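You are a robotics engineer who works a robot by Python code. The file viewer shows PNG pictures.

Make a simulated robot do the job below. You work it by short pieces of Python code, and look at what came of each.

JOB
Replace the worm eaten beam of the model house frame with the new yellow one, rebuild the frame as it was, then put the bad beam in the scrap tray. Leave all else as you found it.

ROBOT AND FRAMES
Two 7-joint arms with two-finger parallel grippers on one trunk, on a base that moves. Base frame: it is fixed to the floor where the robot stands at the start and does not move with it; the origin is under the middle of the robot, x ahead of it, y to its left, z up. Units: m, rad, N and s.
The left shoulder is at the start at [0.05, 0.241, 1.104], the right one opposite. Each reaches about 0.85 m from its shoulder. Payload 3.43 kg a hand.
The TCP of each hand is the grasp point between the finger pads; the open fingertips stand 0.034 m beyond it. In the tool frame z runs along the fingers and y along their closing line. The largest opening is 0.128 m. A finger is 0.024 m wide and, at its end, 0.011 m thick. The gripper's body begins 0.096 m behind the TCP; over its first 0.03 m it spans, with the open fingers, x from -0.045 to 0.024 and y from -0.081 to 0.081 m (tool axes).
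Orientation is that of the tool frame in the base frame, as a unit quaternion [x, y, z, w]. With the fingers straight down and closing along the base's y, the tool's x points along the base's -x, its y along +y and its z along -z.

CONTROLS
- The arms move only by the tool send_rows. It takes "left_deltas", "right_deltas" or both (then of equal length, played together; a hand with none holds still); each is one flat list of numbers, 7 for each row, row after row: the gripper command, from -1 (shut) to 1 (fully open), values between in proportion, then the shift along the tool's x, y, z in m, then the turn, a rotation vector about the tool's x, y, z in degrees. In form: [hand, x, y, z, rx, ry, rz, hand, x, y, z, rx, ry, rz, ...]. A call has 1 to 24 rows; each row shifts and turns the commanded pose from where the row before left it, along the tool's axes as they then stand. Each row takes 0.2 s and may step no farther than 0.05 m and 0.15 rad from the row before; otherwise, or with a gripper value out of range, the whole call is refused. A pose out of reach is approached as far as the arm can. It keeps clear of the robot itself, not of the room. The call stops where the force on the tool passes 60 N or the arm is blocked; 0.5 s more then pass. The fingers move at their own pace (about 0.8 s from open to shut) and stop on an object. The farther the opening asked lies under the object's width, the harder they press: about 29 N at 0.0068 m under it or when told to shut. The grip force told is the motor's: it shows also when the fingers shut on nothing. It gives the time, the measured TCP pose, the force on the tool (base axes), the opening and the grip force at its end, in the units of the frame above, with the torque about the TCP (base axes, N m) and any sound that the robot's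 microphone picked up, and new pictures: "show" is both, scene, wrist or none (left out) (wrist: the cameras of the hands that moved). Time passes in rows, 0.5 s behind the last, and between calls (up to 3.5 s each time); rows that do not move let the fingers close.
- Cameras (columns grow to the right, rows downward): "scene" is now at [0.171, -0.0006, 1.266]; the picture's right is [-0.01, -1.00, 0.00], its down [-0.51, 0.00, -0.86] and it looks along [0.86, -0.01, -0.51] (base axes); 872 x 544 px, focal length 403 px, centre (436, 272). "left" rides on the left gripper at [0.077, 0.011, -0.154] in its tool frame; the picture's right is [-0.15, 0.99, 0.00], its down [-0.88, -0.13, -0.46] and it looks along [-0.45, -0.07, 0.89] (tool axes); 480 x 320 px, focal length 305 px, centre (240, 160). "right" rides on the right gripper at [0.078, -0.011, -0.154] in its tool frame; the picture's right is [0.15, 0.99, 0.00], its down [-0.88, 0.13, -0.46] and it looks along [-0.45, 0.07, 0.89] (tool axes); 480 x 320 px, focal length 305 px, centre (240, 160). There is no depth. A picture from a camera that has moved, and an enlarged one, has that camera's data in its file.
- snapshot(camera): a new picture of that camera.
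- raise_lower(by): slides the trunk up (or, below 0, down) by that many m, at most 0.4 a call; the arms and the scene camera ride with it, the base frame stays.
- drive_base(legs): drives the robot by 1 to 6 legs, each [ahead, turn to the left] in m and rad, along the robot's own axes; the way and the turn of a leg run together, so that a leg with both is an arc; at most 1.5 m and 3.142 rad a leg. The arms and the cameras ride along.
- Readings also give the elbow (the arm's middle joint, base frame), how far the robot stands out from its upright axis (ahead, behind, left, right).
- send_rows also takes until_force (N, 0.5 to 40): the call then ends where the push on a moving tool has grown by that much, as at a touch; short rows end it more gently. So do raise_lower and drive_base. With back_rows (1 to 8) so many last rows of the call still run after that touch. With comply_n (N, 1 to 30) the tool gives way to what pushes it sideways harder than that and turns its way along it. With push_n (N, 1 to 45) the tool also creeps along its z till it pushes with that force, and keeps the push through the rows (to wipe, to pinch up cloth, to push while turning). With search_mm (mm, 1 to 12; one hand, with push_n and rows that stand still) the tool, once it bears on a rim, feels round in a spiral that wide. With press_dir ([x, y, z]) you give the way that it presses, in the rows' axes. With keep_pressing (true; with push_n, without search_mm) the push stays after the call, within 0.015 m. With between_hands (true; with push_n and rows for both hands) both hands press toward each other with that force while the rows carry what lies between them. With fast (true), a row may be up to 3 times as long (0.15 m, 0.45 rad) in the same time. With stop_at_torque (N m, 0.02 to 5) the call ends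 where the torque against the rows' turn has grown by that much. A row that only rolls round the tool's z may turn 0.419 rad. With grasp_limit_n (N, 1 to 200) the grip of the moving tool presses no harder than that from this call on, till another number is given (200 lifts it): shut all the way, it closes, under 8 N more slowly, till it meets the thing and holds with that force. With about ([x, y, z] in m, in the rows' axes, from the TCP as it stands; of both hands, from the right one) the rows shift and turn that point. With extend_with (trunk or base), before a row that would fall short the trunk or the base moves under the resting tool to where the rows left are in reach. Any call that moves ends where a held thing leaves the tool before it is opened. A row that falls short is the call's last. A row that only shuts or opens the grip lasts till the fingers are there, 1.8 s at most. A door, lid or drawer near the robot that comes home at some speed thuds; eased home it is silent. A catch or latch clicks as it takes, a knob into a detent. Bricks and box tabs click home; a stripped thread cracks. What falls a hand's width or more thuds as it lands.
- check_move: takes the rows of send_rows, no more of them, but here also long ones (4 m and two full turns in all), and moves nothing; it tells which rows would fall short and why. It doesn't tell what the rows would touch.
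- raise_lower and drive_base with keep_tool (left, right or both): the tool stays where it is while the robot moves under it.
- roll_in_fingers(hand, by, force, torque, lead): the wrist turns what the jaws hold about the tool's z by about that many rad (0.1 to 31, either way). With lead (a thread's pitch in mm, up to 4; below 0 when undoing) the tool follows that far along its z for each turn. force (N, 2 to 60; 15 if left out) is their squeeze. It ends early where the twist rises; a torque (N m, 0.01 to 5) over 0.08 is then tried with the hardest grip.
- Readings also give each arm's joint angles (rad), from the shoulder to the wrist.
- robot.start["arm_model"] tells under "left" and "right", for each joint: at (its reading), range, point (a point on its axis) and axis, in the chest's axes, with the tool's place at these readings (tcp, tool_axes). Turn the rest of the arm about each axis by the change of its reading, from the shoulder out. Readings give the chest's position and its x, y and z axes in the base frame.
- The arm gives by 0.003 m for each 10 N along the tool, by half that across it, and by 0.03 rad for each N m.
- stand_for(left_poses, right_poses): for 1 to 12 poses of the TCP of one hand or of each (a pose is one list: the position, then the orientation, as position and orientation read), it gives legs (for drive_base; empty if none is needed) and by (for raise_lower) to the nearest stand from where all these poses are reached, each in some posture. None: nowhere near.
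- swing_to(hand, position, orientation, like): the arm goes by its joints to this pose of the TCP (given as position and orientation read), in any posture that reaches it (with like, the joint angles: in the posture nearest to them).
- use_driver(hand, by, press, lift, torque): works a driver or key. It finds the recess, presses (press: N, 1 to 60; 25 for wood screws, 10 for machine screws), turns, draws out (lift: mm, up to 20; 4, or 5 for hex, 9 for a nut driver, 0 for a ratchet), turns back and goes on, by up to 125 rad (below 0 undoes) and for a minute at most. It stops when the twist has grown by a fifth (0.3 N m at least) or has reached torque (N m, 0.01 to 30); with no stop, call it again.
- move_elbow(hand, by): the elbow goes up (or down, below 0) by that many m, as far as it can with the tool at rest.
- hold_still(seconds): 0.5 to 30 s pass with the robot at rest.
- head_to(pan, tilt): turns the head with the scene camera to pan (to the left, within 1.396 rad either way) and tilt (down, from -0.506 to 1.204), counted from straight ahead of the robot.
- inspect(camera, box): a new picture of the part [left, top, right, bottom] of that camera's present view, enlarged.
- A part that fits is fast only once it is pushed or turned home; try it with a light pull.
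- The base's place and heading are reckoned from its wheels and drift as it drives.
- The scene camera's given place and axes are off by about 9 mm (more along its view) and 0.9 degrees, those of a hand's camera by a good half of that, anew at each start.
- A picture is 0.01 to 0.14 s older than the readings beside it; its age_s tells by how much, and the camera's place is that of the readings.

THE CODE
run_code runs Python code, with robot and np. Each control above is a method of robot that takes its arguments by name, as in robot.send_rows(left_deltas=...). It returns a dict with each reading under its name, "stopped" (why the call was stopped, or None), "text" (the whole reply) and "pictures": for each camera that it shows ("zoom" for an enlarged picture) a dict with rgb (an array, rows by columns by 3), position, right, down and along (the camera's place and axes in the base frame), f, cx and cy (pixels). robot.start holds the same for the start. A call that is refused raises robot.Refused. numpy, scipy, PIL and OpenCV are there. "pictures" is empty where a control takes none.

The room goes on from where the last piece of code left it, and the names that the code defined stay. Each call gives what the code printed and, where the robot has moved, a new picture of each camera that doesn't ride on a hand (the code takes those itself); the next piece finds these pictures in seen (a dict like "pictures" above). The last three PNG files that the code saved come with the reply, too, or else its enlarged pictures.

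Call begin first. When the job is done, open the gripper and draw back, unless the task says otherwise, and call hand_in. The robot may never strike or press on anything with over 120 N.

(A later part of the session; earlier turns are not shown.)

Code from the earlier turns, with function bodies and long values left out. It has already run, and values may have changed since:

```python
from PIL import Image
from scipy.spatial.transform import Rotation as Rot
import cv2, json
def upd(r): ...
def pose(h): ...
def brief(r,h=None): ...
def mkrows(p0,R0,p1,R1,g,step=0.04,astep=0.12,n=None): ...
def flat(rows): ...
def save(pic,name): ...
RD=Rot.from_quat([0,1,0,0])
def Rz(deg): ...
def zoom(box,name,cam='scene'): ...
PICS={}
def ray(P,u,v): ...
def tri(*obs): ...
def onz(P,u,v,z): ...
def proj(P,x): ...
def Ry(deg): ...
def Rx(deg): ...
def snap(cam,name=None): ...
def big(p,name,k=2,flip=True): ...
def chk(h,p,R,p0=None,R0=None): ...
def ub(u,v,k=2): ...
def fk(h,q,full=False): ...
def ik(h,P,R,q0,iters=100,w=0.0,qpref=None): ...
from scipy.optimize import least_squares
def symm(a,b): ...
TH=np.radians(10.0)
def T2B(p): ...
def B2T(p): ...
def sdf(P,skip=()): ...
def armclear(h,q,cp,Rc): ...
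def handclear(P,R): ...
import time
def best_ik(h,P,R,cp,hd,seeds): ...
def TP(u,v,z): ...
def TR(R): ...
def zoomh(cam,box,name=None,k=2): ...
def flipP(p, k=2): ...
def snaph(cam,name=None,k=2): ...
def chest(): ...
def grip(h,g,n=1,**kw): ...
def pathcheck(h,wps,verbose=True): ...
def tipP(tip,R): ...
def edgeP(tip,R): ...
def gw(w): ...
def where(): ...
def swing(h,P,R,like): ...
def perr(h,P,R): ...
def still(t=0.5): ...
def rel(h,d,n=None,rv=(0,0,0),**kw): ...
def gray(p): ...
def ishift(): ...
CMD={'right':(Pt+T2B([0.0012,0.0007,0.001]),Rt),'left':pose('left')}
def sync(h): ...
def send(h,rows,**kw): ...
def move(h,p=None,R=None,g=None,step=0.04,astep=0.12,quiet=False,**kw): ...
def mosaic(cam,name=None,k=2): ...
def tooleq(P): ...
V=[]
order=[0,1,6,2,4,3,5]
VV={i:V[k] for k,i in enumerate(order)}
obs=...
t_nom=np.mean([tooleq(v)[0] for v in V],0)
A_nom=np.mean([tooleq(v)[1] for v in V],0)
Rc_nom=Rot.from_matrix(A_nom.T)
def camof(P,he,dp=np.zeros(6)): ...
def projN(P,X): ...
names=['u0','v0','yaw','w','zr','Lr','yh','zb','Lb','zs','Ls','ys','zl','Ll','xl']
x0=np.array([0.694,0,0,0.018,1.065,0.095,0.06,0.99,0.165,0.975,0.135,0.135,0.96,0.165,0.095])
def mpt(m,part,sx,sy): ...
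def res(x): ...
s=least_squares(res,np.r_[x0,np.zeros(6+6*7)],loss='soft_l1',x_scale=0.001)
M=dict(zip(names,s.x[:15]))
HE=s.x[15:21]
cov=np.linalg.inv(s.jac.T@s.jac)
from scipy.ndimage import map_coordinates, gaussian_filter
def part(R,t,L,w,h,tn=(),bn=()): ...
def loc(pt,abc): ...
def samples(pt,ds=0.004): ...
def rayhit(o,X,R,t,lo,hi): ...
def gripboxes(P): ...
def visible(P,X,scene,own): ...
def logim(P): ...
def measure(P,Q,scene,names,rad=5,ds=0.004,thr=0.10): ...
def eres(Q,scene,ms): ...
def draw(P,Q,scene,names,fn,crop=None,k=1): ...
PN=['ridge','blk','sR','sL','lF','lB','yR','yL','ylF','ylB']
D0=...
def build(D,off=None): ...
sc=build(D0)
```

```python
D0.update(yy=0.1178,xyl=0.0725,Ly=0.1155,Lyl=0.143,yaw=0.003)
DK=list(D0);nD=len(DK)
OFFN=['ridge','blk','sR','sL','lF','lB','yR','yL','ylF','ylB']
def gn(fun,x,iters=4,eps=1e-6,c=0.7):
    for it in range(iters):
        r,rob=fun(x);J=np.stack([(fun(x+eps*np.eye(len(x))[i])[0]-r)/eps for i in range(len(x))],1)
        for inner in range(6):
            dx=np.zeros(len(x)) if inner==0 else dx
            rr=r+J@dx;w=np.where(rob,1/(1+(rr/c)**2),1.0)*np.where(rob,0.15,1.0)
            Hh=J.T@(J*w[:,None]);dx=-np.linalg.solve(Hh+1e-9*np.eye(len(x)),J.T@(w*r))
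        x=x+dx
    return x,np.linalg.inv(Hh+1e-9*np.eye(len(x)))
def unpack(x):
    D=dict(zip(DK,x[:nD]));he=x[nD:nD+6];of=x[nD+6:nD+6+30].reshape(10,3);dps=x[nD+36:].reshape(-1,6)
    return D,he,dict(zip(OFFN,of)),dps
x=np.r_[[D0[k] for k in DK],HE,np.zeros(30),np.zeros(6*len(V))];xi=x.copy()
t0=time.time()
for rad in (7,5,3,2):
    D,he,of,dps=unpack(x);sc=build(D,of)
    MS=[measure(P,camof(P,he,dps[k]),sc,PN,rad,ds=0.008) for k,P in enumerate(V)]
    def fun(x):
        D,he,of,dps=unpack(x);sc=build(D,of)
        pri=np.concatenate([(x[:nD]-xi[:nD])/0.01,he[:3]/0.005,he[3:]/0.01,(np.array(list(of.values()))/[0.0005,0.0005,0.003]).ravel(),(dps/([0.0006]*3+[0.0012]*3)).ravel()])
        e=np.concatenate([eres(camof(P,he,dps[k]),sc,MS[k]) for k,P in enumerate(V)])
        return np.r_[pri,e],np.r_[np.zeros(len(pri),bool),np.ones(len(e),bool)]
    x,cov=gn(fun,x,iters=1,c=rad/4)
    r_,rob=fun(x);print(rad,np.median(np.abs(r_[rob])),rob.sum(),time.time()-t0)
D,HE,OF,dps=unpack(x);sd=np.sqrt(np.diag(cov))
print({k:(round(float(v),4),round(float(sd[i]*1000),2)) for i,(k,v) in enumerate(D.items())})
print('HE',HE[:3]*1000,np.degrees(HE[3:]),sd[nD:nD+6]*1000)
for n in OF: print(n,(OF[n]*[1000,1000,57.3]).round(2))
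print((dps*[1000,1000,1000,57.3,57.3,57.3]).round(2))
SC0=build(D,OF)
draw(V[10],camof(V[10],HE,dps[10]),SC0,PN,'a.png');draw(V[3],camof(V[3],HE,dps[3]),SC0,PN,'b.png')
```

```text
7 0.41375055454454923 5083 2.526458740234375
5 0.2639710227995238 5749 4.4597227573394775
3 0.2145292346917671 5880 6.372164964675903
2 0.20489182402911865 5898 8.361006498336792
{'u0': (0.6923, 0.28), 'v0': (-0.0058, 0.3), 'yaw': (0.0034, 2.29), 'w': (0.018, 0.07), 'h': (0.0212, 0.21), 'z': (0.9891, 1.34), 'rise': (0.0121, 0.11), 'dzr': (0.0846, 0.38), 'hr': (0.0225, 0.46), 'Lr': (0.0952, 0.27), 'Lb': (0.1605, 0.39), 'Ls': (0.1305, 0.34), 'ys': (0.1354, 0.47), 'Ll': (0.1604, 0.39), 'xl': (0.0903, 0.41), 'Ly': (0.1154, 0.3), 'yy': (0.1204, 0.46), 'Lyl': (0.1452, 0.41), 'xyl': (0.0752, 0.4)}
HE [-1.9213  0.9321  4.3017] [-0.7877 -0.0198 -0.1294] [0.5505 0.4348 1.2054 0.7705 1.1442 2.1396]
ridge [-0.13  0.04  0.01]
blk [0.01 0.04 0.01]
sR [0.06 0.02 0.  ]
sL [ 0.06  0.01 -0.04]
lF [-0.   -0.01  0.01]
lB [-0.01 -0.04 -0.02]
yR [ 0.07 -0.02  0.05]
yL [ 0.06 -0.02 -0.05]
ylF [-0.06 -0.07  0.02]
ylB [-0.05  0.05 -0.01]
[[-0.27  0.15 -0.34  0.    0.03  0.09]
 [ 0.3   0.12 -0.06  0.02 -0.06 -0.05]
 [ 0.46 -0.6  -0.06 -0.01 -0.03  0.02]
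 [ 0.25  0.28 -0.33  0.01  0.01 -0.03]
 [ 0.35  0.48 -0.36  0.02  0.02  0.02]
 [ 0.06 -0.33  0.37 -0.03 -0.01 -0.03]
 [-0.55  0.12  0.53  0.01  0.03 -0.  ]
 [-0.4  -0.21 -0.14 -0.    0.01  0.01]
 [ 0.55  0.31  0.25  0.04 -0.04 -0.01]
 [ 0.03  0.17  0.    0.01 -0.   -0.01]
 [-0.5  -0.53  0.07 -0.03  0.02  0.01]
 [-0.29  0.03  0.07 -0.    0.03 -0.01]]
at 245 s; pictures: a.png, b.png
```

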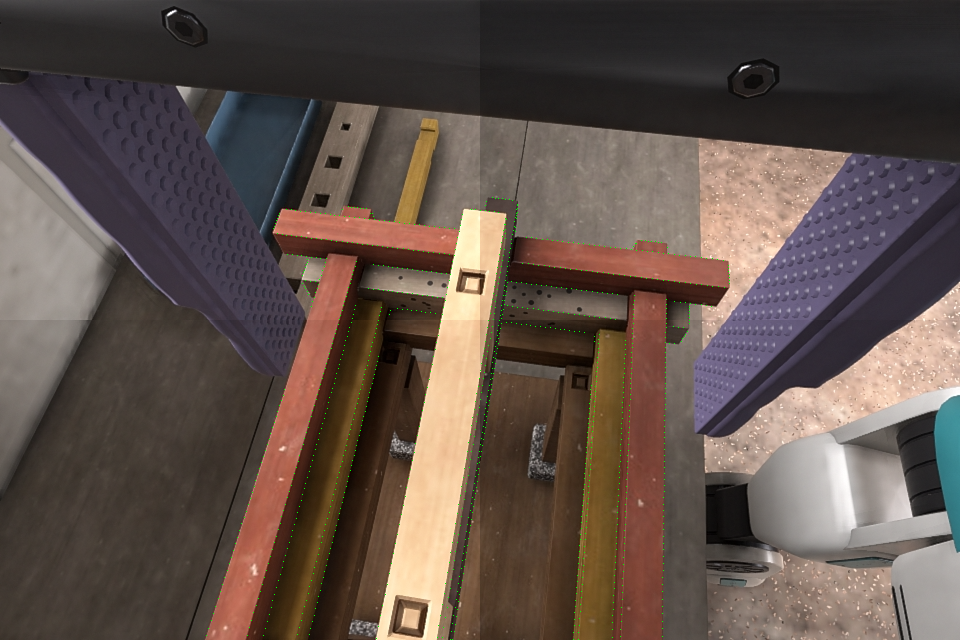

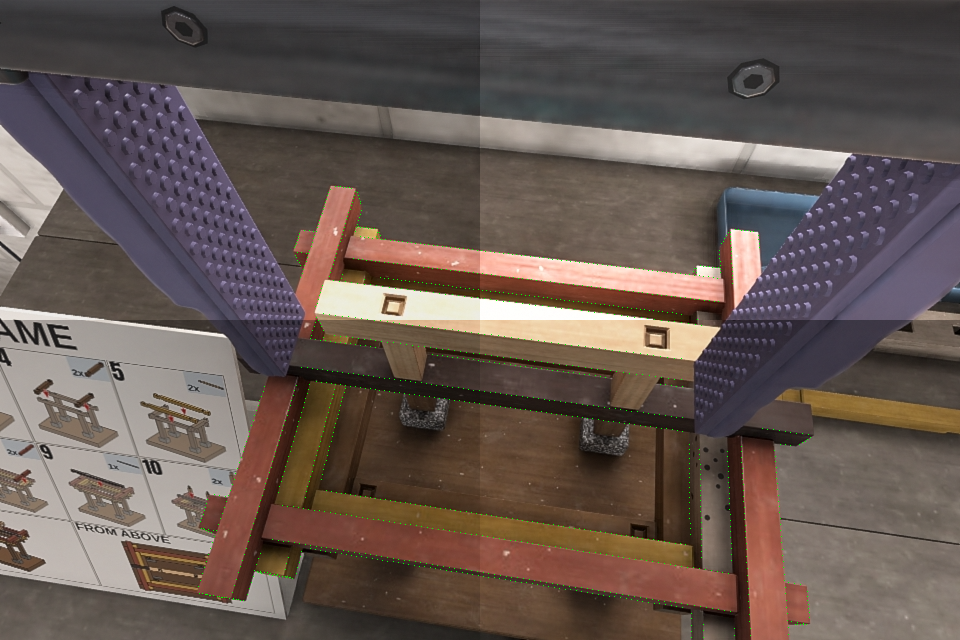

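```python
FIX=dict(w=0.018,h=0.022,rise=0.012,Lr=0.095,Lb=0.160,Ls=0.130,ys=0.135,Ll=0.160,xl=0.090,Ly=0.115,yy=0.120,Lyl=0.145,xyl=0.075)
sig=np.array([1e-5 if k in FIX else 0.01 for k in DK])
for i,k in enumerate(DK):
    if k in FIX: xi[i]=FIX[k]
for rad in (3,2):
    D,he,of,dps=unpack(x);sc=build(D,of)
    MS=[measure(P,camof(P,he,dps[k]),sc,PN,rad,ds=0.008) for k,P in enumerate(V)]
    def fun(x):
        D,he,of,dps=unpack(x);sc=build(D,of)
        pri=np.concatenate([(x[:nD]-xi[:nD])/sig,he[:3]/0.005,he[3:]/0.01,(np.array(list(of.values()))/[0.0002,0.0002,0.001]).ravel(),(dps/([0.0006]*3+[0.0012]*3)).ravel()])
        e=np.concatenate([eres(camof(P,he,dps[k]),sc,MS[k]) for k,P in enumerate(V)])
        return np.r_[pri,e],np.r_[np.zeros(len(pri),bool),np.ones(len(e),bool)]
    x,cov=gn(fun,x,iters=2,c=rad/4)
    r_,rob=fun(x);print(rad,np.median(np.abs(r_[rob])),rob.sum())
D,HE,OF,dps=unpack(x);sd=np.sqrt(np.diag(cov))
print({k:round(float(v),4) for k,v in D.items()});print('HE',HE[:3]*1000,np.degrees(HE[3:]),sd[nD:nD+6]*1000)
SC0=build(D)
Q=camof(V[10],HE);p,R=V[10]['tool']
pts=np.array([[xx,yy,0.034] for yy in(-0.064,0.064) for xx in(-0.012,0.012)])
print(projN(Q,p+R.apply(pts)), projN(Q,p+R.apply([[0.012,-0.011,0.034],[0.012,0.011,0.034]])))
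im=V[10]['rgb'];a=cv2.resize(im[290:400,230:340],None,fx=4,fy=4,interpolation=cv2.INTER_CUBIC);b=cv2.resize(im[340:450,660:770],None,fx=4,fy=4,interpolation=cv2.INTER_CUBIC)
for u in projN(Q,p+R.apply(pts)):
    cv2.circle(a,(int((u[0]-230)*4),int((u[1]-290)*4)),3,(0,255,0),-1);cv2.circle(b,(int((u[0]-660)*4),int((u[1]-340)*4)),3,(0,255,0),-1)
Image.fromarray(np.hstack([a,b])).save('a.png')
```

```text
3 0.25260700126551683 5905
2 0.25107460629270406 5798
{'u0': 0.6923, 'v0': -0.006, 'yaw': 0.0027, 'w': 0.018, 'h': 0.022, 'z': 0.9902, 'rise': 0.012, 'dzr': 0.0843, 'hr': 0.0223, 'Lr': 0.095, 'Lb': 0.16, 'Ls': 0.13, 'ys': 0.135, 'Ll': 0.16, 'xl': 0.09, 'Ly': 0.115, 'yy': 0.12, 'Lyl': 0.145, 'xyl': 0.075}
HE [-2.4999  1.008   4.1419] [-0.787   0.0164 -0.0899] [0.3946 0.4284 1.1952 0.7615 1.0588 2.1473]
[[690.2877 363.001 ]
 [690.9141 434.5182]
 [308.2171 313.9108]
 [287.8212 379.0483]] [[518.8157 410.8356]
 [449.5811 401.3082]]
at 245 s; pictures: a.png
```

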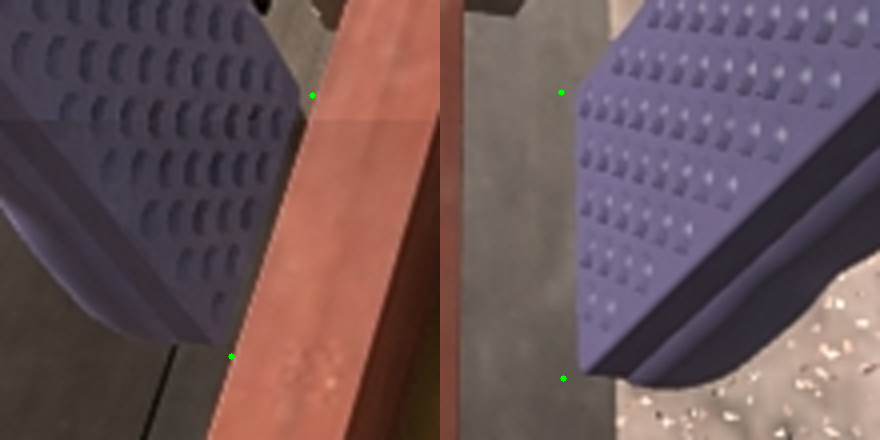

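```python
CAL={'right':dict(t=t_nom.copy(),R=Rc_nom,he=HE.copy())}
def camof(P,he=None,dp=np.zeros(6)):
    c=CAL[P['cam']]
    if he is None: he=c['he']
    p,R=P['tool'];R=Rot.from_rotvec(dp[3:])*R;p=p+dp[:3]
    M_=(R*Rot.from_rotvec(he[3:6])*c['R']).as_matrix()
    Q=dict(P);Q.update(position=p+R.apply(c['t']+he[:3]),right=M_[:,0],down=M_[:,1],along=M_[:,2],tool=(p,R));return Q
r=move('right',TP(0.68,-0.36,1.15),TR(Rz(-90)*RD))
sync('left')
VL=[]
for p_,R_ in [([0.69,0.0,1.16],Rz(90)*RD),([0.64,0.02,1.17],Rz(10)*RD),([0.66,0.06,1.26],Rz(60)*Ry(20)*RD),([0.74,0.0,1.17],Rz(170)*RD),([0.70,0.09,1.16],Rz(250)*Ry(5)*RD),([0.73,0.02,1.15],Rz(140)*Rx(10)*RD),([0.69,0.02,1.13],Rz(90)*RD)]:
    pathcheck('left',[(TP(*p_),TR(R_))]);t=chk('left',TP(*p_),TR(R_),*CMD['left'])
    if 'short' in t: print(t);continue
    r=move('left',TP(*p_),TR(R_));still(0.7)
    VL.append(mosaic('left',f'vl{len(VL)}.png'))
```

```text
right at [ 0.6838 -0.3596  1.1497] err [ 3.8  0.4 -0.3] [-0.1 -0.2  0.3] F [ 0.5  0.9 -0.5] M [ 0.01 -0.04  0.  ] op 0.1281 | None 
to [ 0.69 -0.    1.16] arm 0.192 ridge hand 0.186 ridge ikerr 0.0000 [ 2.41  0.09 -2.    1.5  -0.7   1.41 -0.48]
left at [ 0.6942 -0.0017  1.161 ] err [ 4.2 -1.7  1. ] [ 0.4  0.  -0. ] F [0.1 0.2 0.3] M [-0.04  0.01 -0.02] op 0.1279 | None 
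to [0.64 0.02 1.17] arm 0.195 ridge hand 0.189 ridge ikerr 0.0000 [ 2.19  0.27 -1.61  1.71 -0.96  1.62 -1.56]
left at [0.6437 0.022  1.1662] err [ 3.7  2.  -3.8] [ 0.1 -0.   0. ] F [-0.2  0.2 -0.7] M [ 0.01 -0.02  0.  ] op 0.1279 | None 
to [0.66 0.06 1.26] arm 0.211 ridge hand 0.201 ridge ikerr 0.0000 [ 2.27  0.46 -1.65  1.48 -0.65  1.67 -0.99]
left at [0.6627 0.0582 1.258 ] err [ 2.7 -1.8 -2. ] [0.2 0.2 0.1] F [-0.5 -0.   0.5] M [-0.04 -0.05 -0.01] op 0.1279 | None 
to [ 0.74 -0.    1.17] arm 0.204 ridge hand 0.196 ridge ikerr 0.0000 [ 2.43 -0.03 -2.18  1.25 -0.56  1.43  0.7 ]
left at [0.7427 0.0011 1.1673] err [ 2.7  1.1 -2.7] [0.4 0.3 0.1] F [-0.5  0.1 -0.1] M [ 0.02 -0.   -0.02] op 0.1279 | None 
to [0.7  0.09 1.16] arm 0.191 ridge hand 0.182 ridge ikerr 0.0000 [ 2.78 -0.01 -2.55  1.65 -0.3   1.21  1.86]
left at [0.7033 0.0899 1.1582] err [ 3.3 -0.1 -1.8] [ 0.1  0.1 -0.1] F [-0.6 -0.3 -0.7] M [ 0.05 -0.01 -0.01] op 0.1279 | None 
to [0.73 0.02 1.15] arm 0.183 ridge hand 0.167 ridge ikerr 0.0000 [ 2.11  0.23 -1.77  1.36 -0.88  1.56  0.35]
left at [0.7328 0.0198 1.1478] err [ 2.8 -0.2 -2.2] [ 0.3  0.  -0. ] F [-0.7  0.   0.2] M [ 0.01 -0.    0.  ] op 0.1279 | None 
to [0.69 0.02 1.13] arm 0.162 ridge hand 0.156 ridge ikerr 0.0000 [ 2.09  0.24 -1.67  1.61 -1.07  1.58 -0.27]
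left at [0.691  0.021  1.1282] err [ 1.   1.  -1.8] [ 0.3 -0.  -0. ] F [0.8 0.1 0. ] M [ 0.03 -0.04 -0.02] op 0.1279 | None
at 273 s; pictures: scene, vl4.png, vl5.png, vl6.png
```

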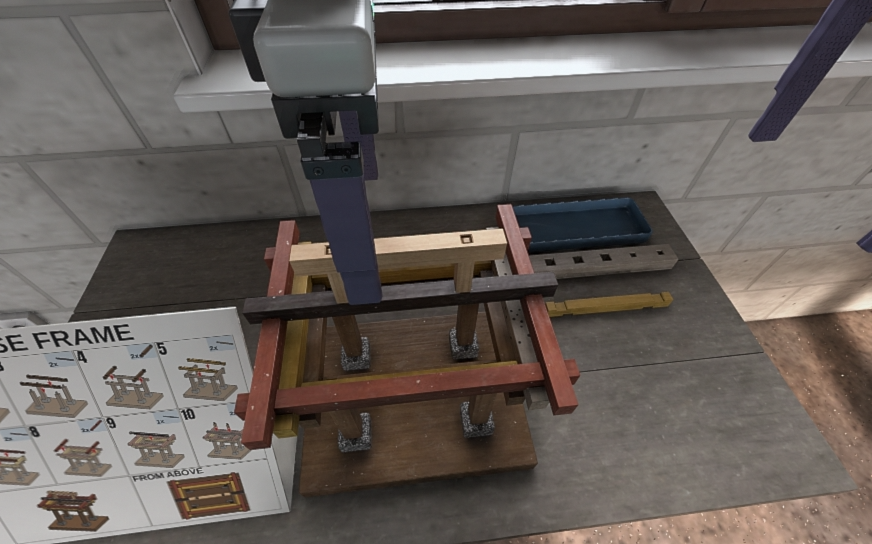

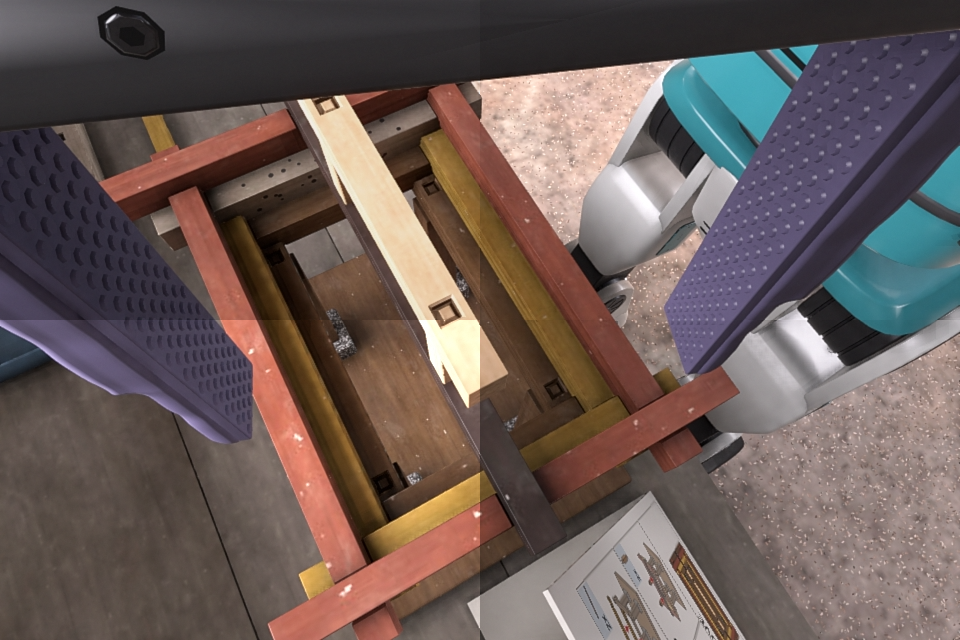

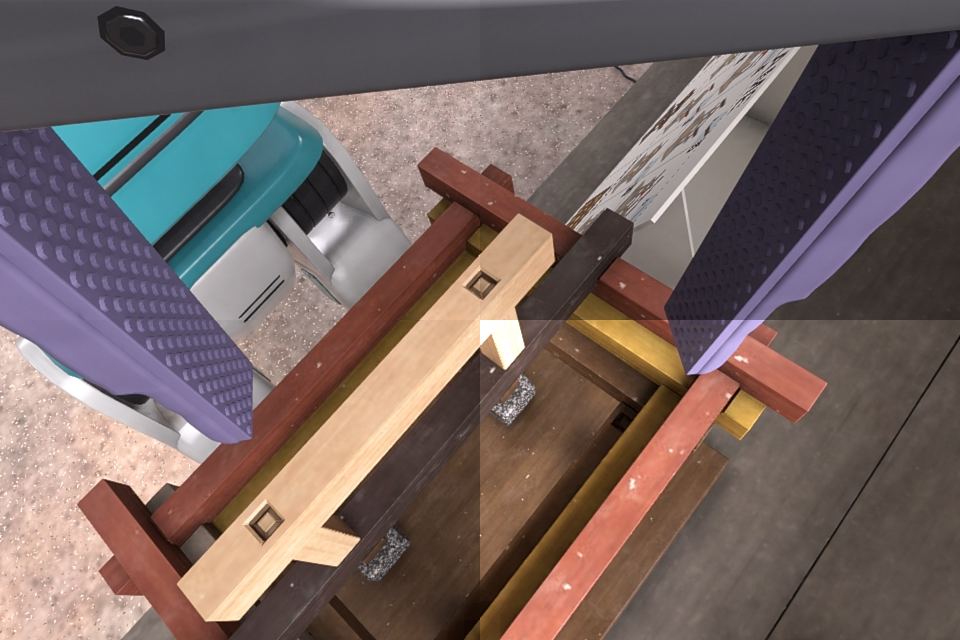

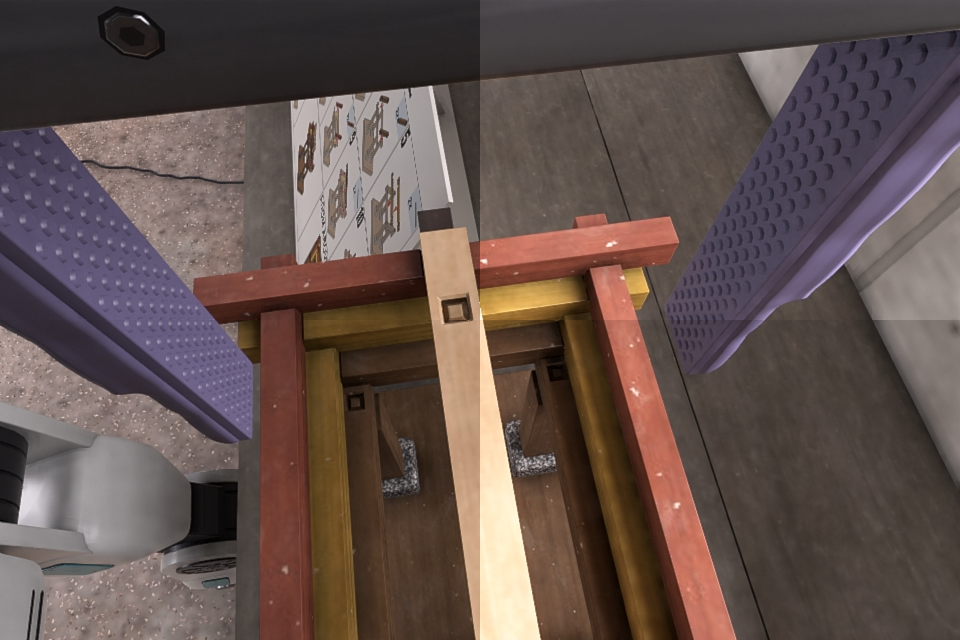

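```python
CAL['left']=dict(t=np.mean([tooleq(v)[0] for v in VL],0),R=Rot.from_matrix(np.mean([tooleq(v)[1] for v in VL],0).T),he=np.zeros(6))
y=np.zeros(6+3+6*len(VL))
TOPN=['ridge','blk','sR','sL','lF','lB']
for rad in (16,12,8,5,3,2):
    he=y[:6];bias=np.r_[y[6:9],0,0,0];dl=y[9:].reshape(-1,6)
    MS=[measure(P,camof(P,he,dl[k]+bias),SC0,TOPN if rad>5 else PN,rad,ds=0.008) for k,P in enumerate(VL)]
    def fun(y):
        he=y[:6];bias=np.r_[y[6:9],0,0,0];dl=y[9:].reshape(-1,6)
        pri=np.concatenate([he[:3]/0.005,he[3:]/0.01,y[6:9]/0.0015,(dl/([0.0006]*3+[0.0012]*3)).ravel()])
        e=np.concatenate([eres(camof(P,he,dl[k]+bias),SC0,MS[k]) for k,P in enumerate(VL)])
        return np.r_[pri,e],np.r_[np.zeros(len(pri),bool),np.ones(len(e),bool)]
    y,cov=gn(fun,y,iters=2,c=rad/4)
    r_,rob=fun(y);print(rad,np.median(np.abs(r_[rob])),rob.sum(),y[:3]*1000,np.degrees(y[3:6]),B2T(y[6:9])*1000)
print((y[9:].reshape(-1,6)*[1000,1000,1000,57.3,57.3,57.3]).round(2))
CAL['left']['he']=y[:6].copy();BL=y[6:9].copy()
P=VL[-1];Q=camof(P,None,y[-6:]+np.r_[BL,0,0,0]);draw(P,Q,SC0,PN,'a.png')
p,R=Q['tool'];print(projN(Q,p+R.apply(pts)))
```

```text
16 1.843110148934983 2745 [-1.415  -7.7833  7.9129] [-0.8158 -0.1752  0.0073] [ 0.1405 -0.6096 -0.2008]
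12 0.6741017187563045 2882 [-6.9134 -4.7355 11.1391] [-0.0788  0.4507  0.3459] [ 0.0823  0.1292 -1.0287]
8 0.32030398490221046 2816 [-8.5833 -3.1319 12.819 ] [0.2776 0.6032 0.4998] [-0.0257  0.495  -1.2203]
5 0.2711310490435608 3660 [-8.5727 -3.1991 12.9593] [0.2775 0.5921 0.4895] [-0.0338  0.4998 -1.2014]
3 0.2588002679770227 3672 [-8.5543 -3.2507 12.9705] [0.2714 0.5855 0.4882] [-0.0531  0.4855 -1.1922]
2 0.2526285004585702 3654 [-8.5109 -3.3074 12.9344] [0.2637 0.5785 0.4857] [-0.0712  0.4705 -1.1952]
[[-0.45 -0.09 -0.54 -0.01  0.01 -0.02]
 [ 0.15 -0.31  0.29 -0.03  0.01 -0.02]
 [-0.36  0.52 -0.14  0.05  0.01 -0.04]
 [ 0.1  -0.2   0.21  0.    0.01  0.03]
 [-0.28  0.37 -0.24  0.03  0.02 -0.  ]
 [-0.35 -0.45  0.47 -0.02  0.02  0.01]
 [ 1.15  0.24 -0.25  0.   -0.04  0.03]]
[[657.3182 310.0698]
 [679.4963 378.639 ]
 [256.5043 366.1114]
 [255.976  441.7077]]
at 273 s; pictures: a.png
```

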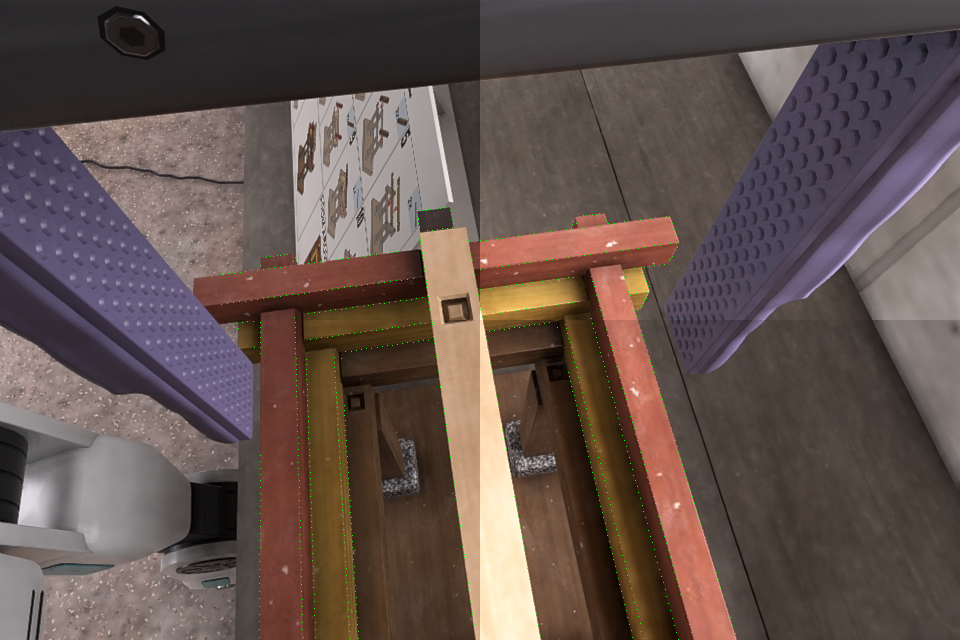

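```python
def fitview(P,scene,names,rads=(8,5,3,2),dp0=None,sp=0.0015,sr=0.002):
    dp=np.zeros(6) if dp0 is None else dp0.copy()
    for rad in rads:
        ms=measure(P,camof(P,None,dp),scene,names,rad,ds=0.004)
        def fun(d):
            e=eres(camof(P,None,d),scene,ms);pri=d/([sp]*3+[sr]*3)
            return np.r_[pri,e],np.r_[np.zeros(6,bool),np.ones(len(e),bool)]
        dp,cov=gn(fun,dp,iters=2,c=rad/4)
    r_,rob=fun(dp)
    P['dp']=dp;P['q']=(round(float(np.median(np.abs(r_[rob]))),2),int(rob.sum()),(np.sqrt(np.diag(cov))[:3]*1000).round(2))
    return camof(P,None,dp)
RF=Rot.from_rotvec([0,0,TH+D['yaw']]);OFr=T2B([D['u0'],D['v0'],0])
def FP(x,y,z): return OFr+RF.apply([x,y,z])
def F_(v): return RF.inv().apply(v)
def look(h,scene,names,fn=None,**kw):
    P=mosaic(h);Q=fitview(P,scene,names,**kw)
    if fn: draw(P,Q,scene,names,fn)
    else: Image.fromarray(P['rgb'][:2,:2]).save('_.png')
    return P,Q
def errto(Q,Pt,Rt):
    p,R=Q['tool'];return p-Pt,(R*Rt.inv()).as_rotvec()
def nudge(h,dp,drv=(0,0,0),**kw):
    p,R=CMD[h];return move(h,p+np.array(dp),Rot.from_rotvec(drv)*R,quiet=True,**kw)
def servo(h,Pt,Rt,scene,names,tol=(0.6,0.6,1.0),atol=0.25,n=5,fn=None,gain=0.8):
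    for i in range(n):
        P,Q=look(h,scene,names,fn);e,a=errto(Q,Pt,Rt)
        print(' servo',F_(e*1000).round(2),np.degrees(F_(a)).round(2),P['q'])
        if np.all(np.abs(F_(e*1000))<tol) and np.degrees(np.abs(a)).max()<atol: break
        if i==n-1: break
        nudge(h,-gain*e,-gain*a);still(0.5)
    return P,Q
RL=RF*Rz(90)*RD
ZB=D['z']+D['rise']
r=grip('left',gw(0.05))
r=move('left',FP(0,0,1.125),RL,step=0.02);still(0.5)
P,Q=servo('left',FP(0,0,1.125),RL,SC0,PN)
r=move('left',CMD['left'][0]+[0,0,-0.08],None,step=0.01,until_force=4);still(0.5)
P,Q=servo('left',FP(0,0,1.045),RL,SC0,PN,fn='a.png')
```

```text
left at [ 0.696  -0.0068  1.1224] err [ 3.7 -0.8 -2.6] [ 0.3  0.1 -0.2] F [-0.2  0.2  0.2] M [-0.01  0.03  0.02] op 0.0503 | None 
 servo [ 2.83 -0.05 -4.34] [ 0.35  0.08 -0.15] (0.26, 437, array([0.16, 0.53, 0.31]))
 servo [ 1.42  0.81 -1.07] [-0.22  0.16  0.31] (0.27, 440, array([0.17, 0.53, 0.32]))
 servo [-1.12 -0.6   0.99] [ 0.15 -0.22  0.04] (0.22, 487, array([0.15, 0.54, 0.32]))
 servo [-0.11 -0.69 -0.2 ] [ 0.13 -0.22  0.04] (0.22, 486, array([0.15, 0.53, 0.32]))
 servo [ 0.06  0.41 -0.27] [ 0.14 -0.22  0.12] (0.22, 486, array([0.15, 0.53, 0.32]))
left at [ 0.6921 -0.0041  1.0468] err [ 2.3  1.4 -1.9] [ 0.5 -0.3  0.3] F [ 0.2 -1.3 -0.2] M [ 0.02 -0.05  0.01] op 0.0503 | None 
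 servo [-0.07  1.73 -0.05] [ 0.16 -0.19  0.08] (0.3, 341, array([0.12, 0.55, 0.2 ]))
 servo [ 0.14  0.67 -0.13] [-0.38  0.33  0.02] (0.34, 295, array([0.12, 0.54, 0.22]))
 servo [-0.04 -0.01 -0.13] [ 0.09 -0.17  0.11] (0.26, 340, array([0.11, 0.53, 0.2 ]))
at 287 s; pictures: scene, a.png
```

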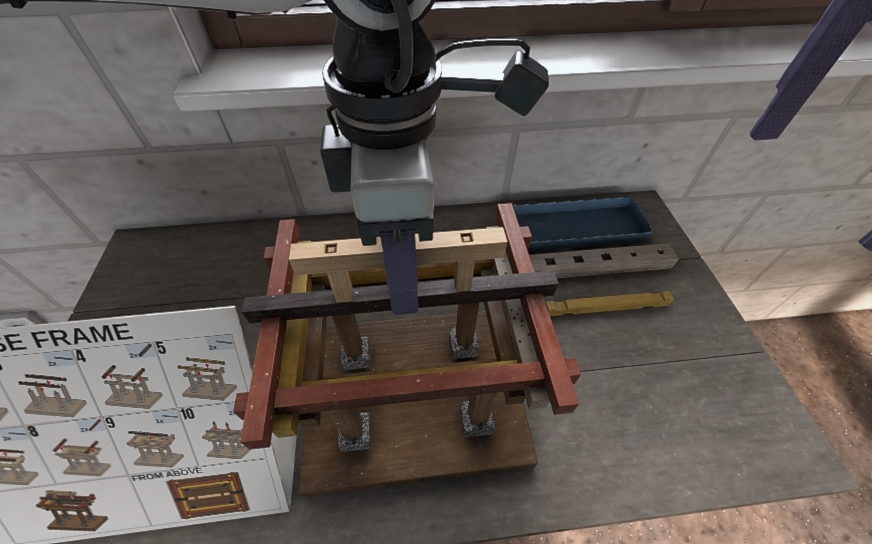

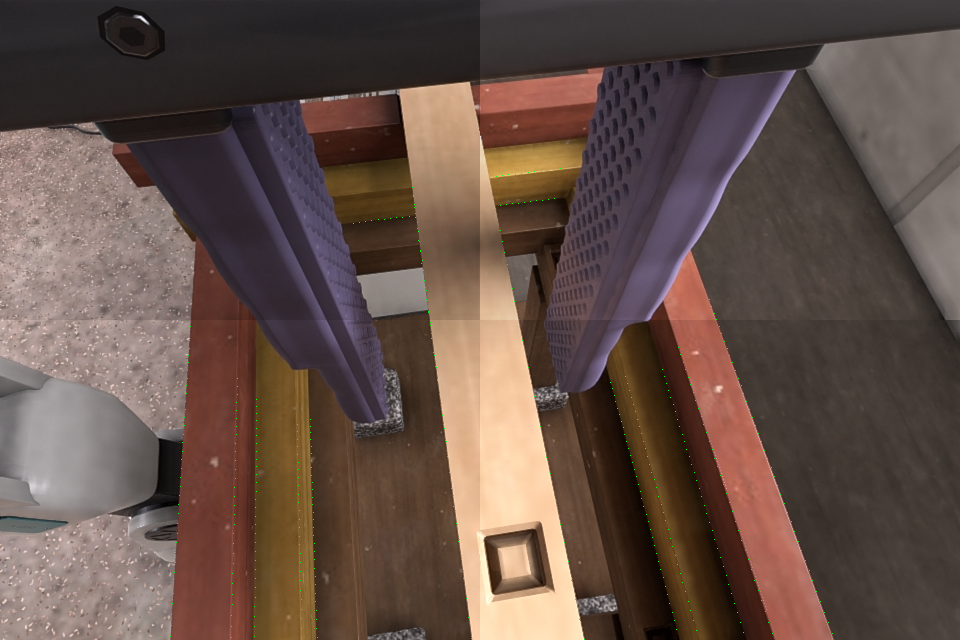

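```python
p,R=Q['tool']
for xx in (0.012,0.016,0.02,0.024): print(xx,projN(Q,p+R.apply([[xx,0,-0.096]])))
def gripboxes(P):
    if 'tool' not in P: return []
    p,R=P['tool'];o=P['open']/2
    bs=[([-0.05,-0.12,-0.2],[0.0195,0.12,-0.094])]
    for s_ in(-1,1):
        for (x,y0,y1,z0,z1) in[(0.0135,-0.0008,0.013,0.0,0.035),(0.0145,-0.0008,0.023,-0.1,0.012)]:
            ys=sorted([s_*(o+y0),s_*(o+y1)]);bs.append(([-x,ys[0],z0],[x,ys[1],z1]))
    return [(R,p,np.array(a),np.array(b)) for a,b in bs]
ZG=ZB-0.017+0.034
r=move('left',CMD['left'][0]+[0,0,ZG-1.045],None,step=0.005,until_force=4);still(0.5)
P,Q=servo('left',FP(0,0,ZG),RL,SC0,PN,fn='a.png',tol=(0.4,1.0,1.0))
def fmean(h,t=1.0):
    r=still(t);return F_(r[h+'_ft_force']).round(1),F_(r[h+'_moment']).round(2),r[h+'_opening'],r[h+'_grip_force']
print(fmean('left'))
r=grip('left',gw(0.03));print(fmean('left'))
r=grip('left',gw(0.023));print(fmean('left'))
P=mosaic('left','b.png')
```

```text
0.012 [[468.3886  29.8647]]
0.016 [[473.9552  55.4081]]
0.02 [[479.8357  82.3917]]
0.024 [[486.0573 110.9408]]
left at [ 0.6895 -0.0064  1.0207] err [-0.3  1.1 -2.4] [ 0.2 -0.1  0.4] F [ 0.2 -0.1 -0.4] M [ 0.01 -0.   -0.03] op 0.0503 | None 
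 servo [-2.15 -0.73  0.64] [ 0.08 -0.15  0.11] (0.29, 352, array([0.1 , 0.46, 0.16]))
 servo [0.06 0.59 0.84] [ 0.08  0.11 -0.31] (0.42, 353, array([0.1 , 0.47, 0.16]))
 servo [ 0.08  0.45 -0.6 ] [ 0.08  0.11 -0.31] (0.37, 325, array([0.1 , 0.46, 0.16]))
 servo [-0.05  0.13 -0.62] [0.16 0.11 0.23] (0.33, 325, array([0.1 , 0.46, 0.16]))
(array([ 1.3,  0.1, -0.2]), array([-0.02, -0.01, -0.02]), 0.0503, 0.1)
(array([ 0.5,  0.5, -0.5]), array([-0.04,  0.02,  0.03]), 0.0304, 0.0)
(array([0.5, 0.3, 0. ]), array([ 0.02, -0.01, -0.02]), 0.023, 0.0)
at 298 s; pictures: scene, a.png, b.png
```

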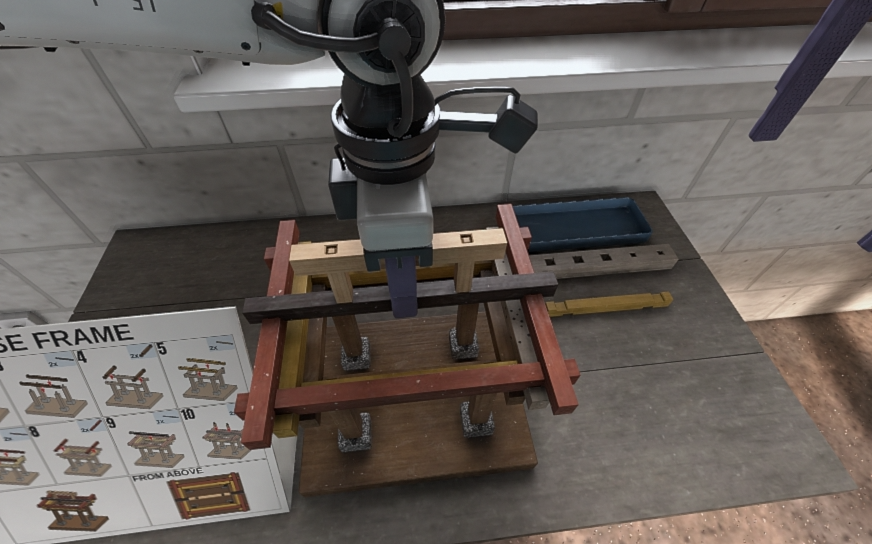

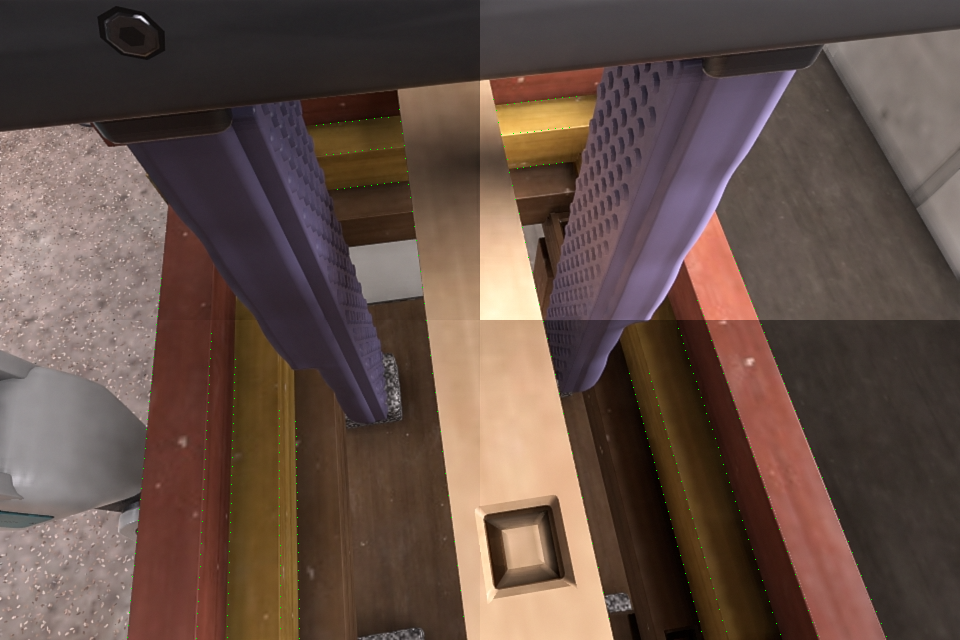

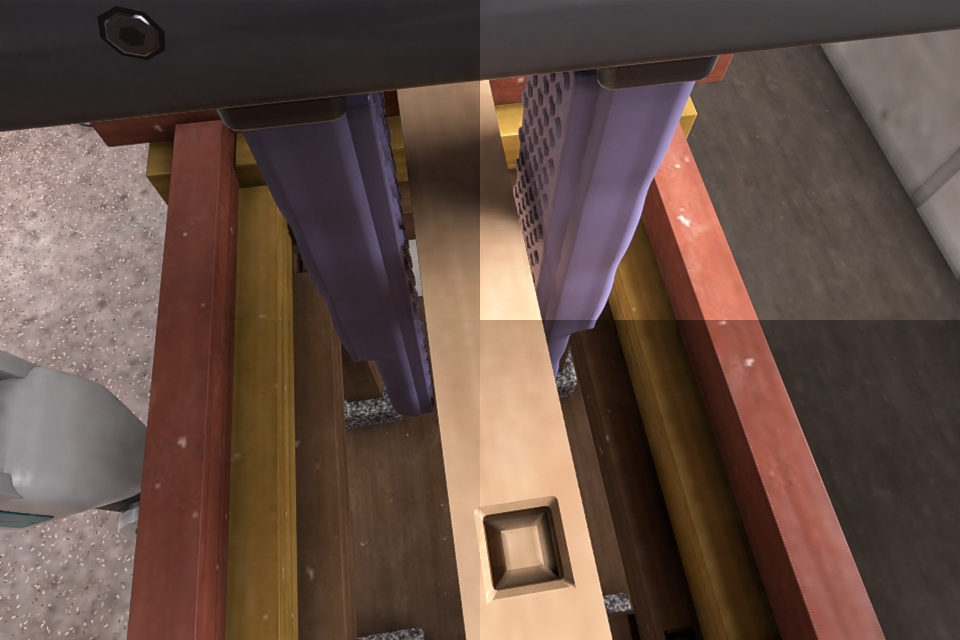

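```python
r=grip('left',-1,n=4,grasp_limit_n=7);print(fmean('left',1.5))
r=grip('left',-1,n=3,grasp_limit_n=22);print(fmean('left',1.5))
PG_top,QG_top=look('left',SC0,[n for n in PN if n not in('ridge','blk')]);print(errto(QG_top,FP(0,0,ZG),RL),PG_top['q'])
GRASP={'top':dict(tool=QG_top['tool'],read=pose('left'),cmd=CMD['left'])}
r=move('left',CMD['left'][0]+[0,0,0.004],None,step=0.001,until_force=6);print(fmean('left',1.5))
zoom([225,195,420,330],'a.png'); zoom([410,195,595,330],'b.png')
```

```text
(array([ 1.1,  0.8, -0.3]), array([-0.  , -0.01, -0.03]), 0.018, 8.4)
(array([-0.5, -0. , -0.3]), array([ 0.02, -0.01, -0.02]), 0.0174, 19.8)
(array([-0.0003,  0.0005, -0.0006]), array([0.0015, 0.0011, 0.0037])) (0.41, 369, array([0.23, 0.66, 0.14]))
left at [ 0.6932 -0.0054  1.0238] err [ 1.8  2.4 -2.6] [0.4 0.1 0.1] F [ 0.6 -0.3 -0.9] M [-0.03 -0.01  0.01] op 0.0174 | None 
(array([ 0.3,  0. , -0.2]), array([-0.01,  0.  , -0.06]), 0.0174, 19.5)
at 306 s; pictures: scene, a.png, b.png
```

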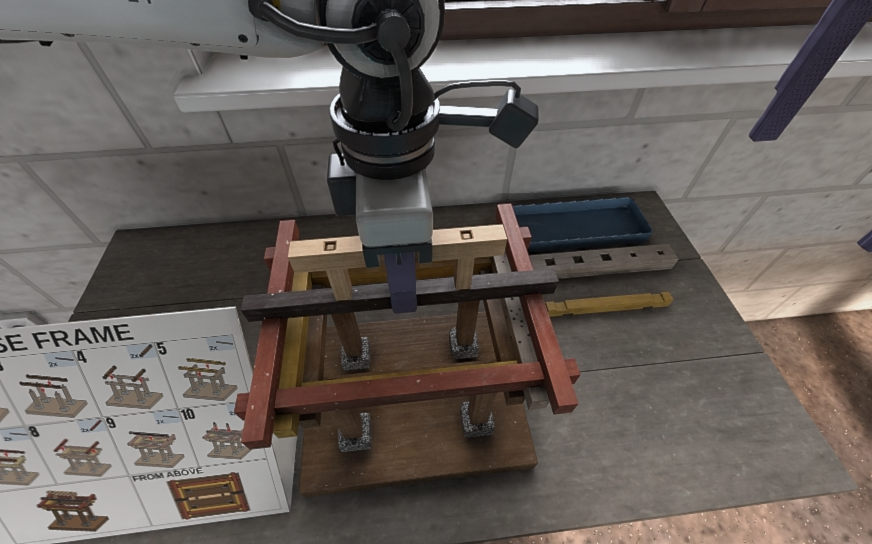

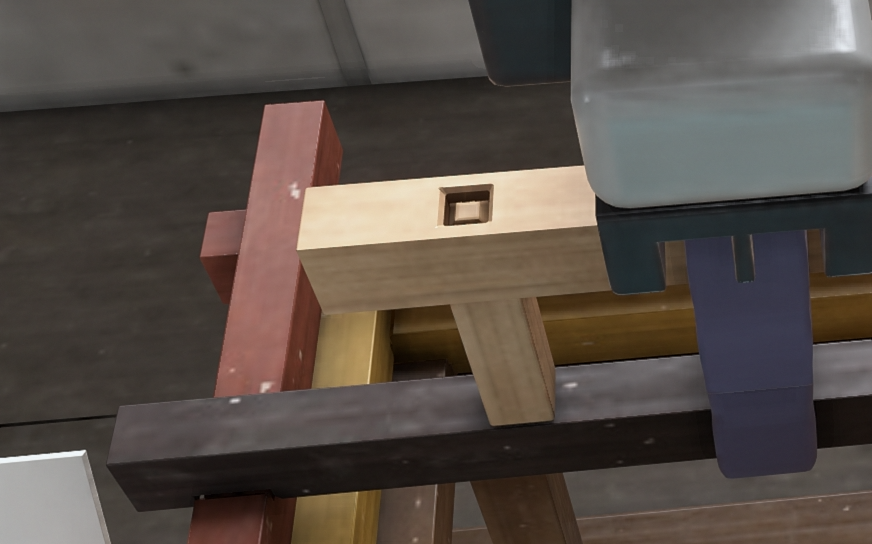

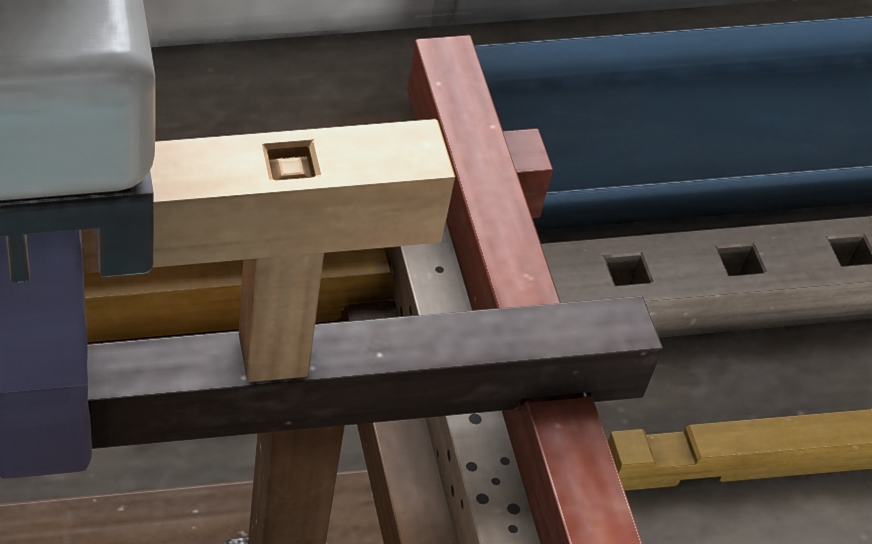

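```python
P2=mosaic('left')
a=np.hstack([cv2.resize(im_['rgb'][470:630,450:610],None,fx=3,fy=3,interpolation=cv2.INTER_CUBIC) for im_ in (PG_top,P2)])
Image.fromarray(a).save('a.png')
def cropat(P,X,half=30,size=420):
    u=projN(P,X)[0];M_=np.array([[size/(2*half),0,-(u[0]-half)*size/(2*half)],[0,size/(2*half),-(u[1]-half)*size/(2*half)]])
    return cv2.warpAffine(P['rgb'],M_,(size,size),flags=cv2.INTER_CUBIC)
z=zoom([410,195,595,425],'_.png')
Image.fromarray(np.hstack([PICS['w0b']['rgb'][50:330,280:660],z['rgb'][50:330,280:660]]).repeat(1,0)).resize((1368,504),Image.BICUBIC).save('b.png')
z2=zoom([510,270,570,308],'c.png')
```

```text
at 306 s; pictures: _.png, b.png, c.png
```

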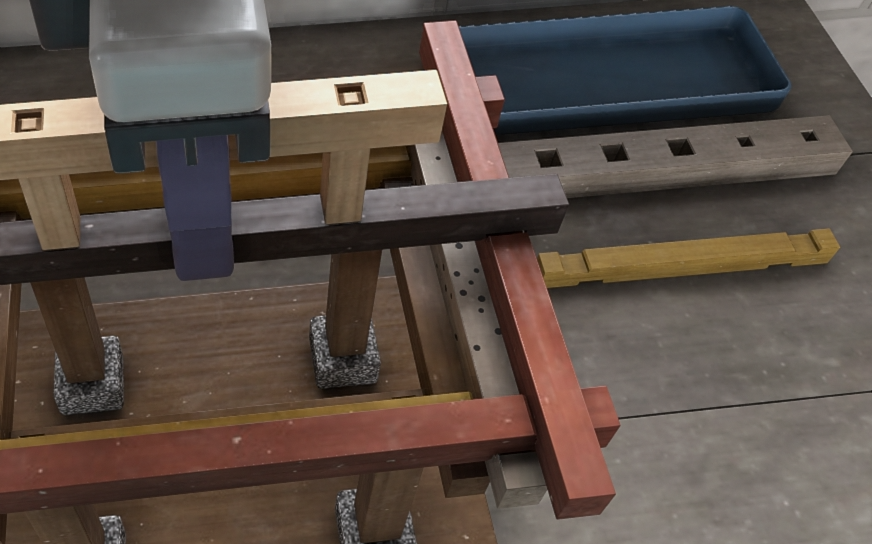

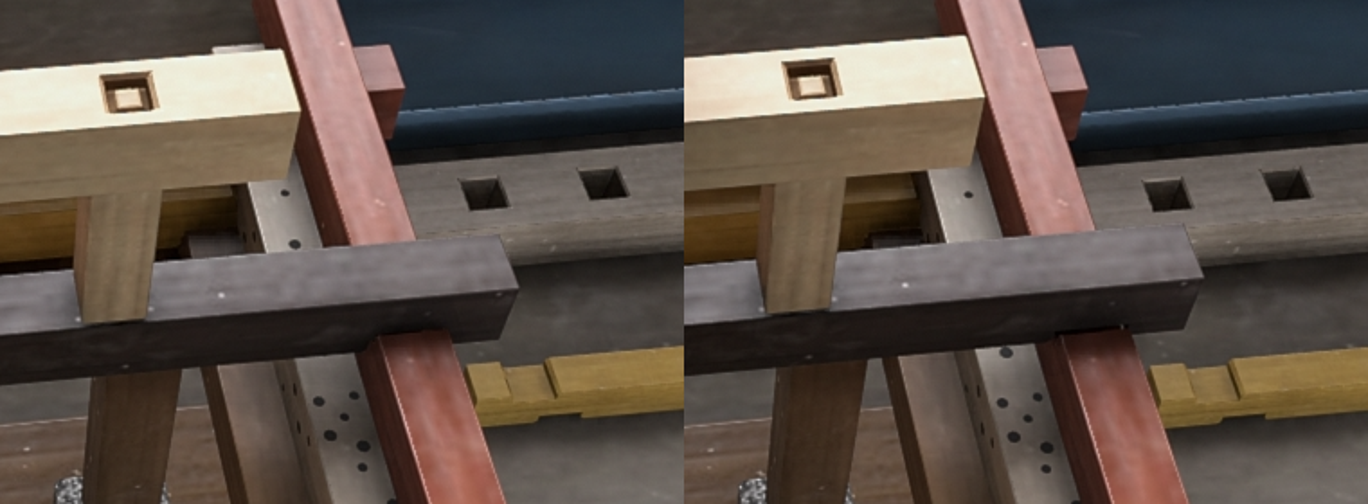

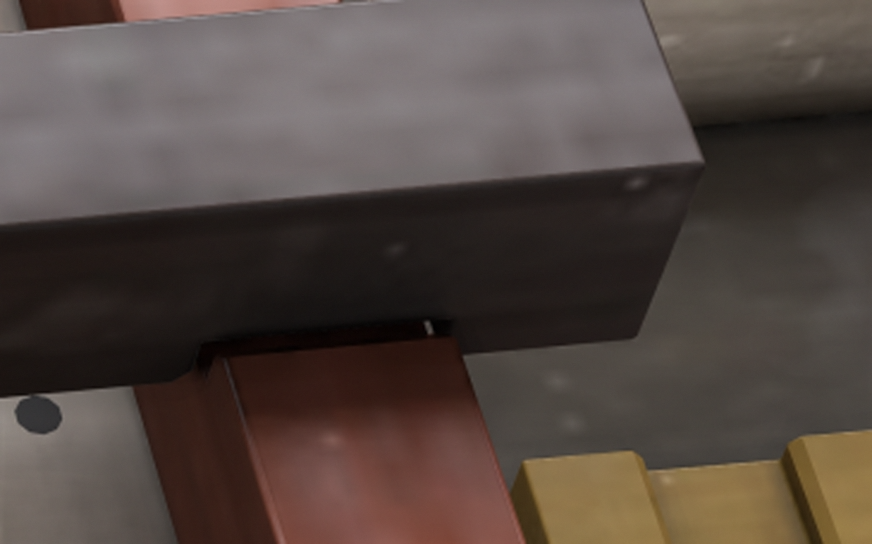

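```python
r=move('left',CMD['left'][0]+[0,0,0.012],None,step=0.0015,until_force=6)
r=move('left',CMD['left'][0]+[0,0,0.05],None,step=0.006);print(fmean('left',1.5))
P3=mosaic('left')
a=np.hstack([cv2.resize(im_['rgb'][470:630,450:610],None,fx=3,fy=3,interpolation=cv2.INTER_CUBIC) for im_ in (PG_top,P3)])
zoom([225,150,420,455],'b.png'); zoom([410,150,595,425],'c.png');Image.fromarray(a).save('a.png')
```

```text
left at [ 0.6929 -0.0064  1.037 ] err [ 1.5  1.3 -1.4] [0.4 0.1 0.1] F [ 0.3 -0.1 -1.4] M [-0.02  0.02  0.  ] op 0.0174 | None 
left at [ 0.693  -0.006   1.0887] err [1.6 1.7 0.3] [0.4 0.1 0.1] F [-0.4  0.1 -1.3] M [-0.02  0.01 -0.02] op 0.0174 | None 
(array([-1.2, -0.1, -1.3]), array([0.03, 0.02, 0.01]), 0.0174, 19.8)
at 311 s; pictures: scene, b.png, c.png, a.png
```

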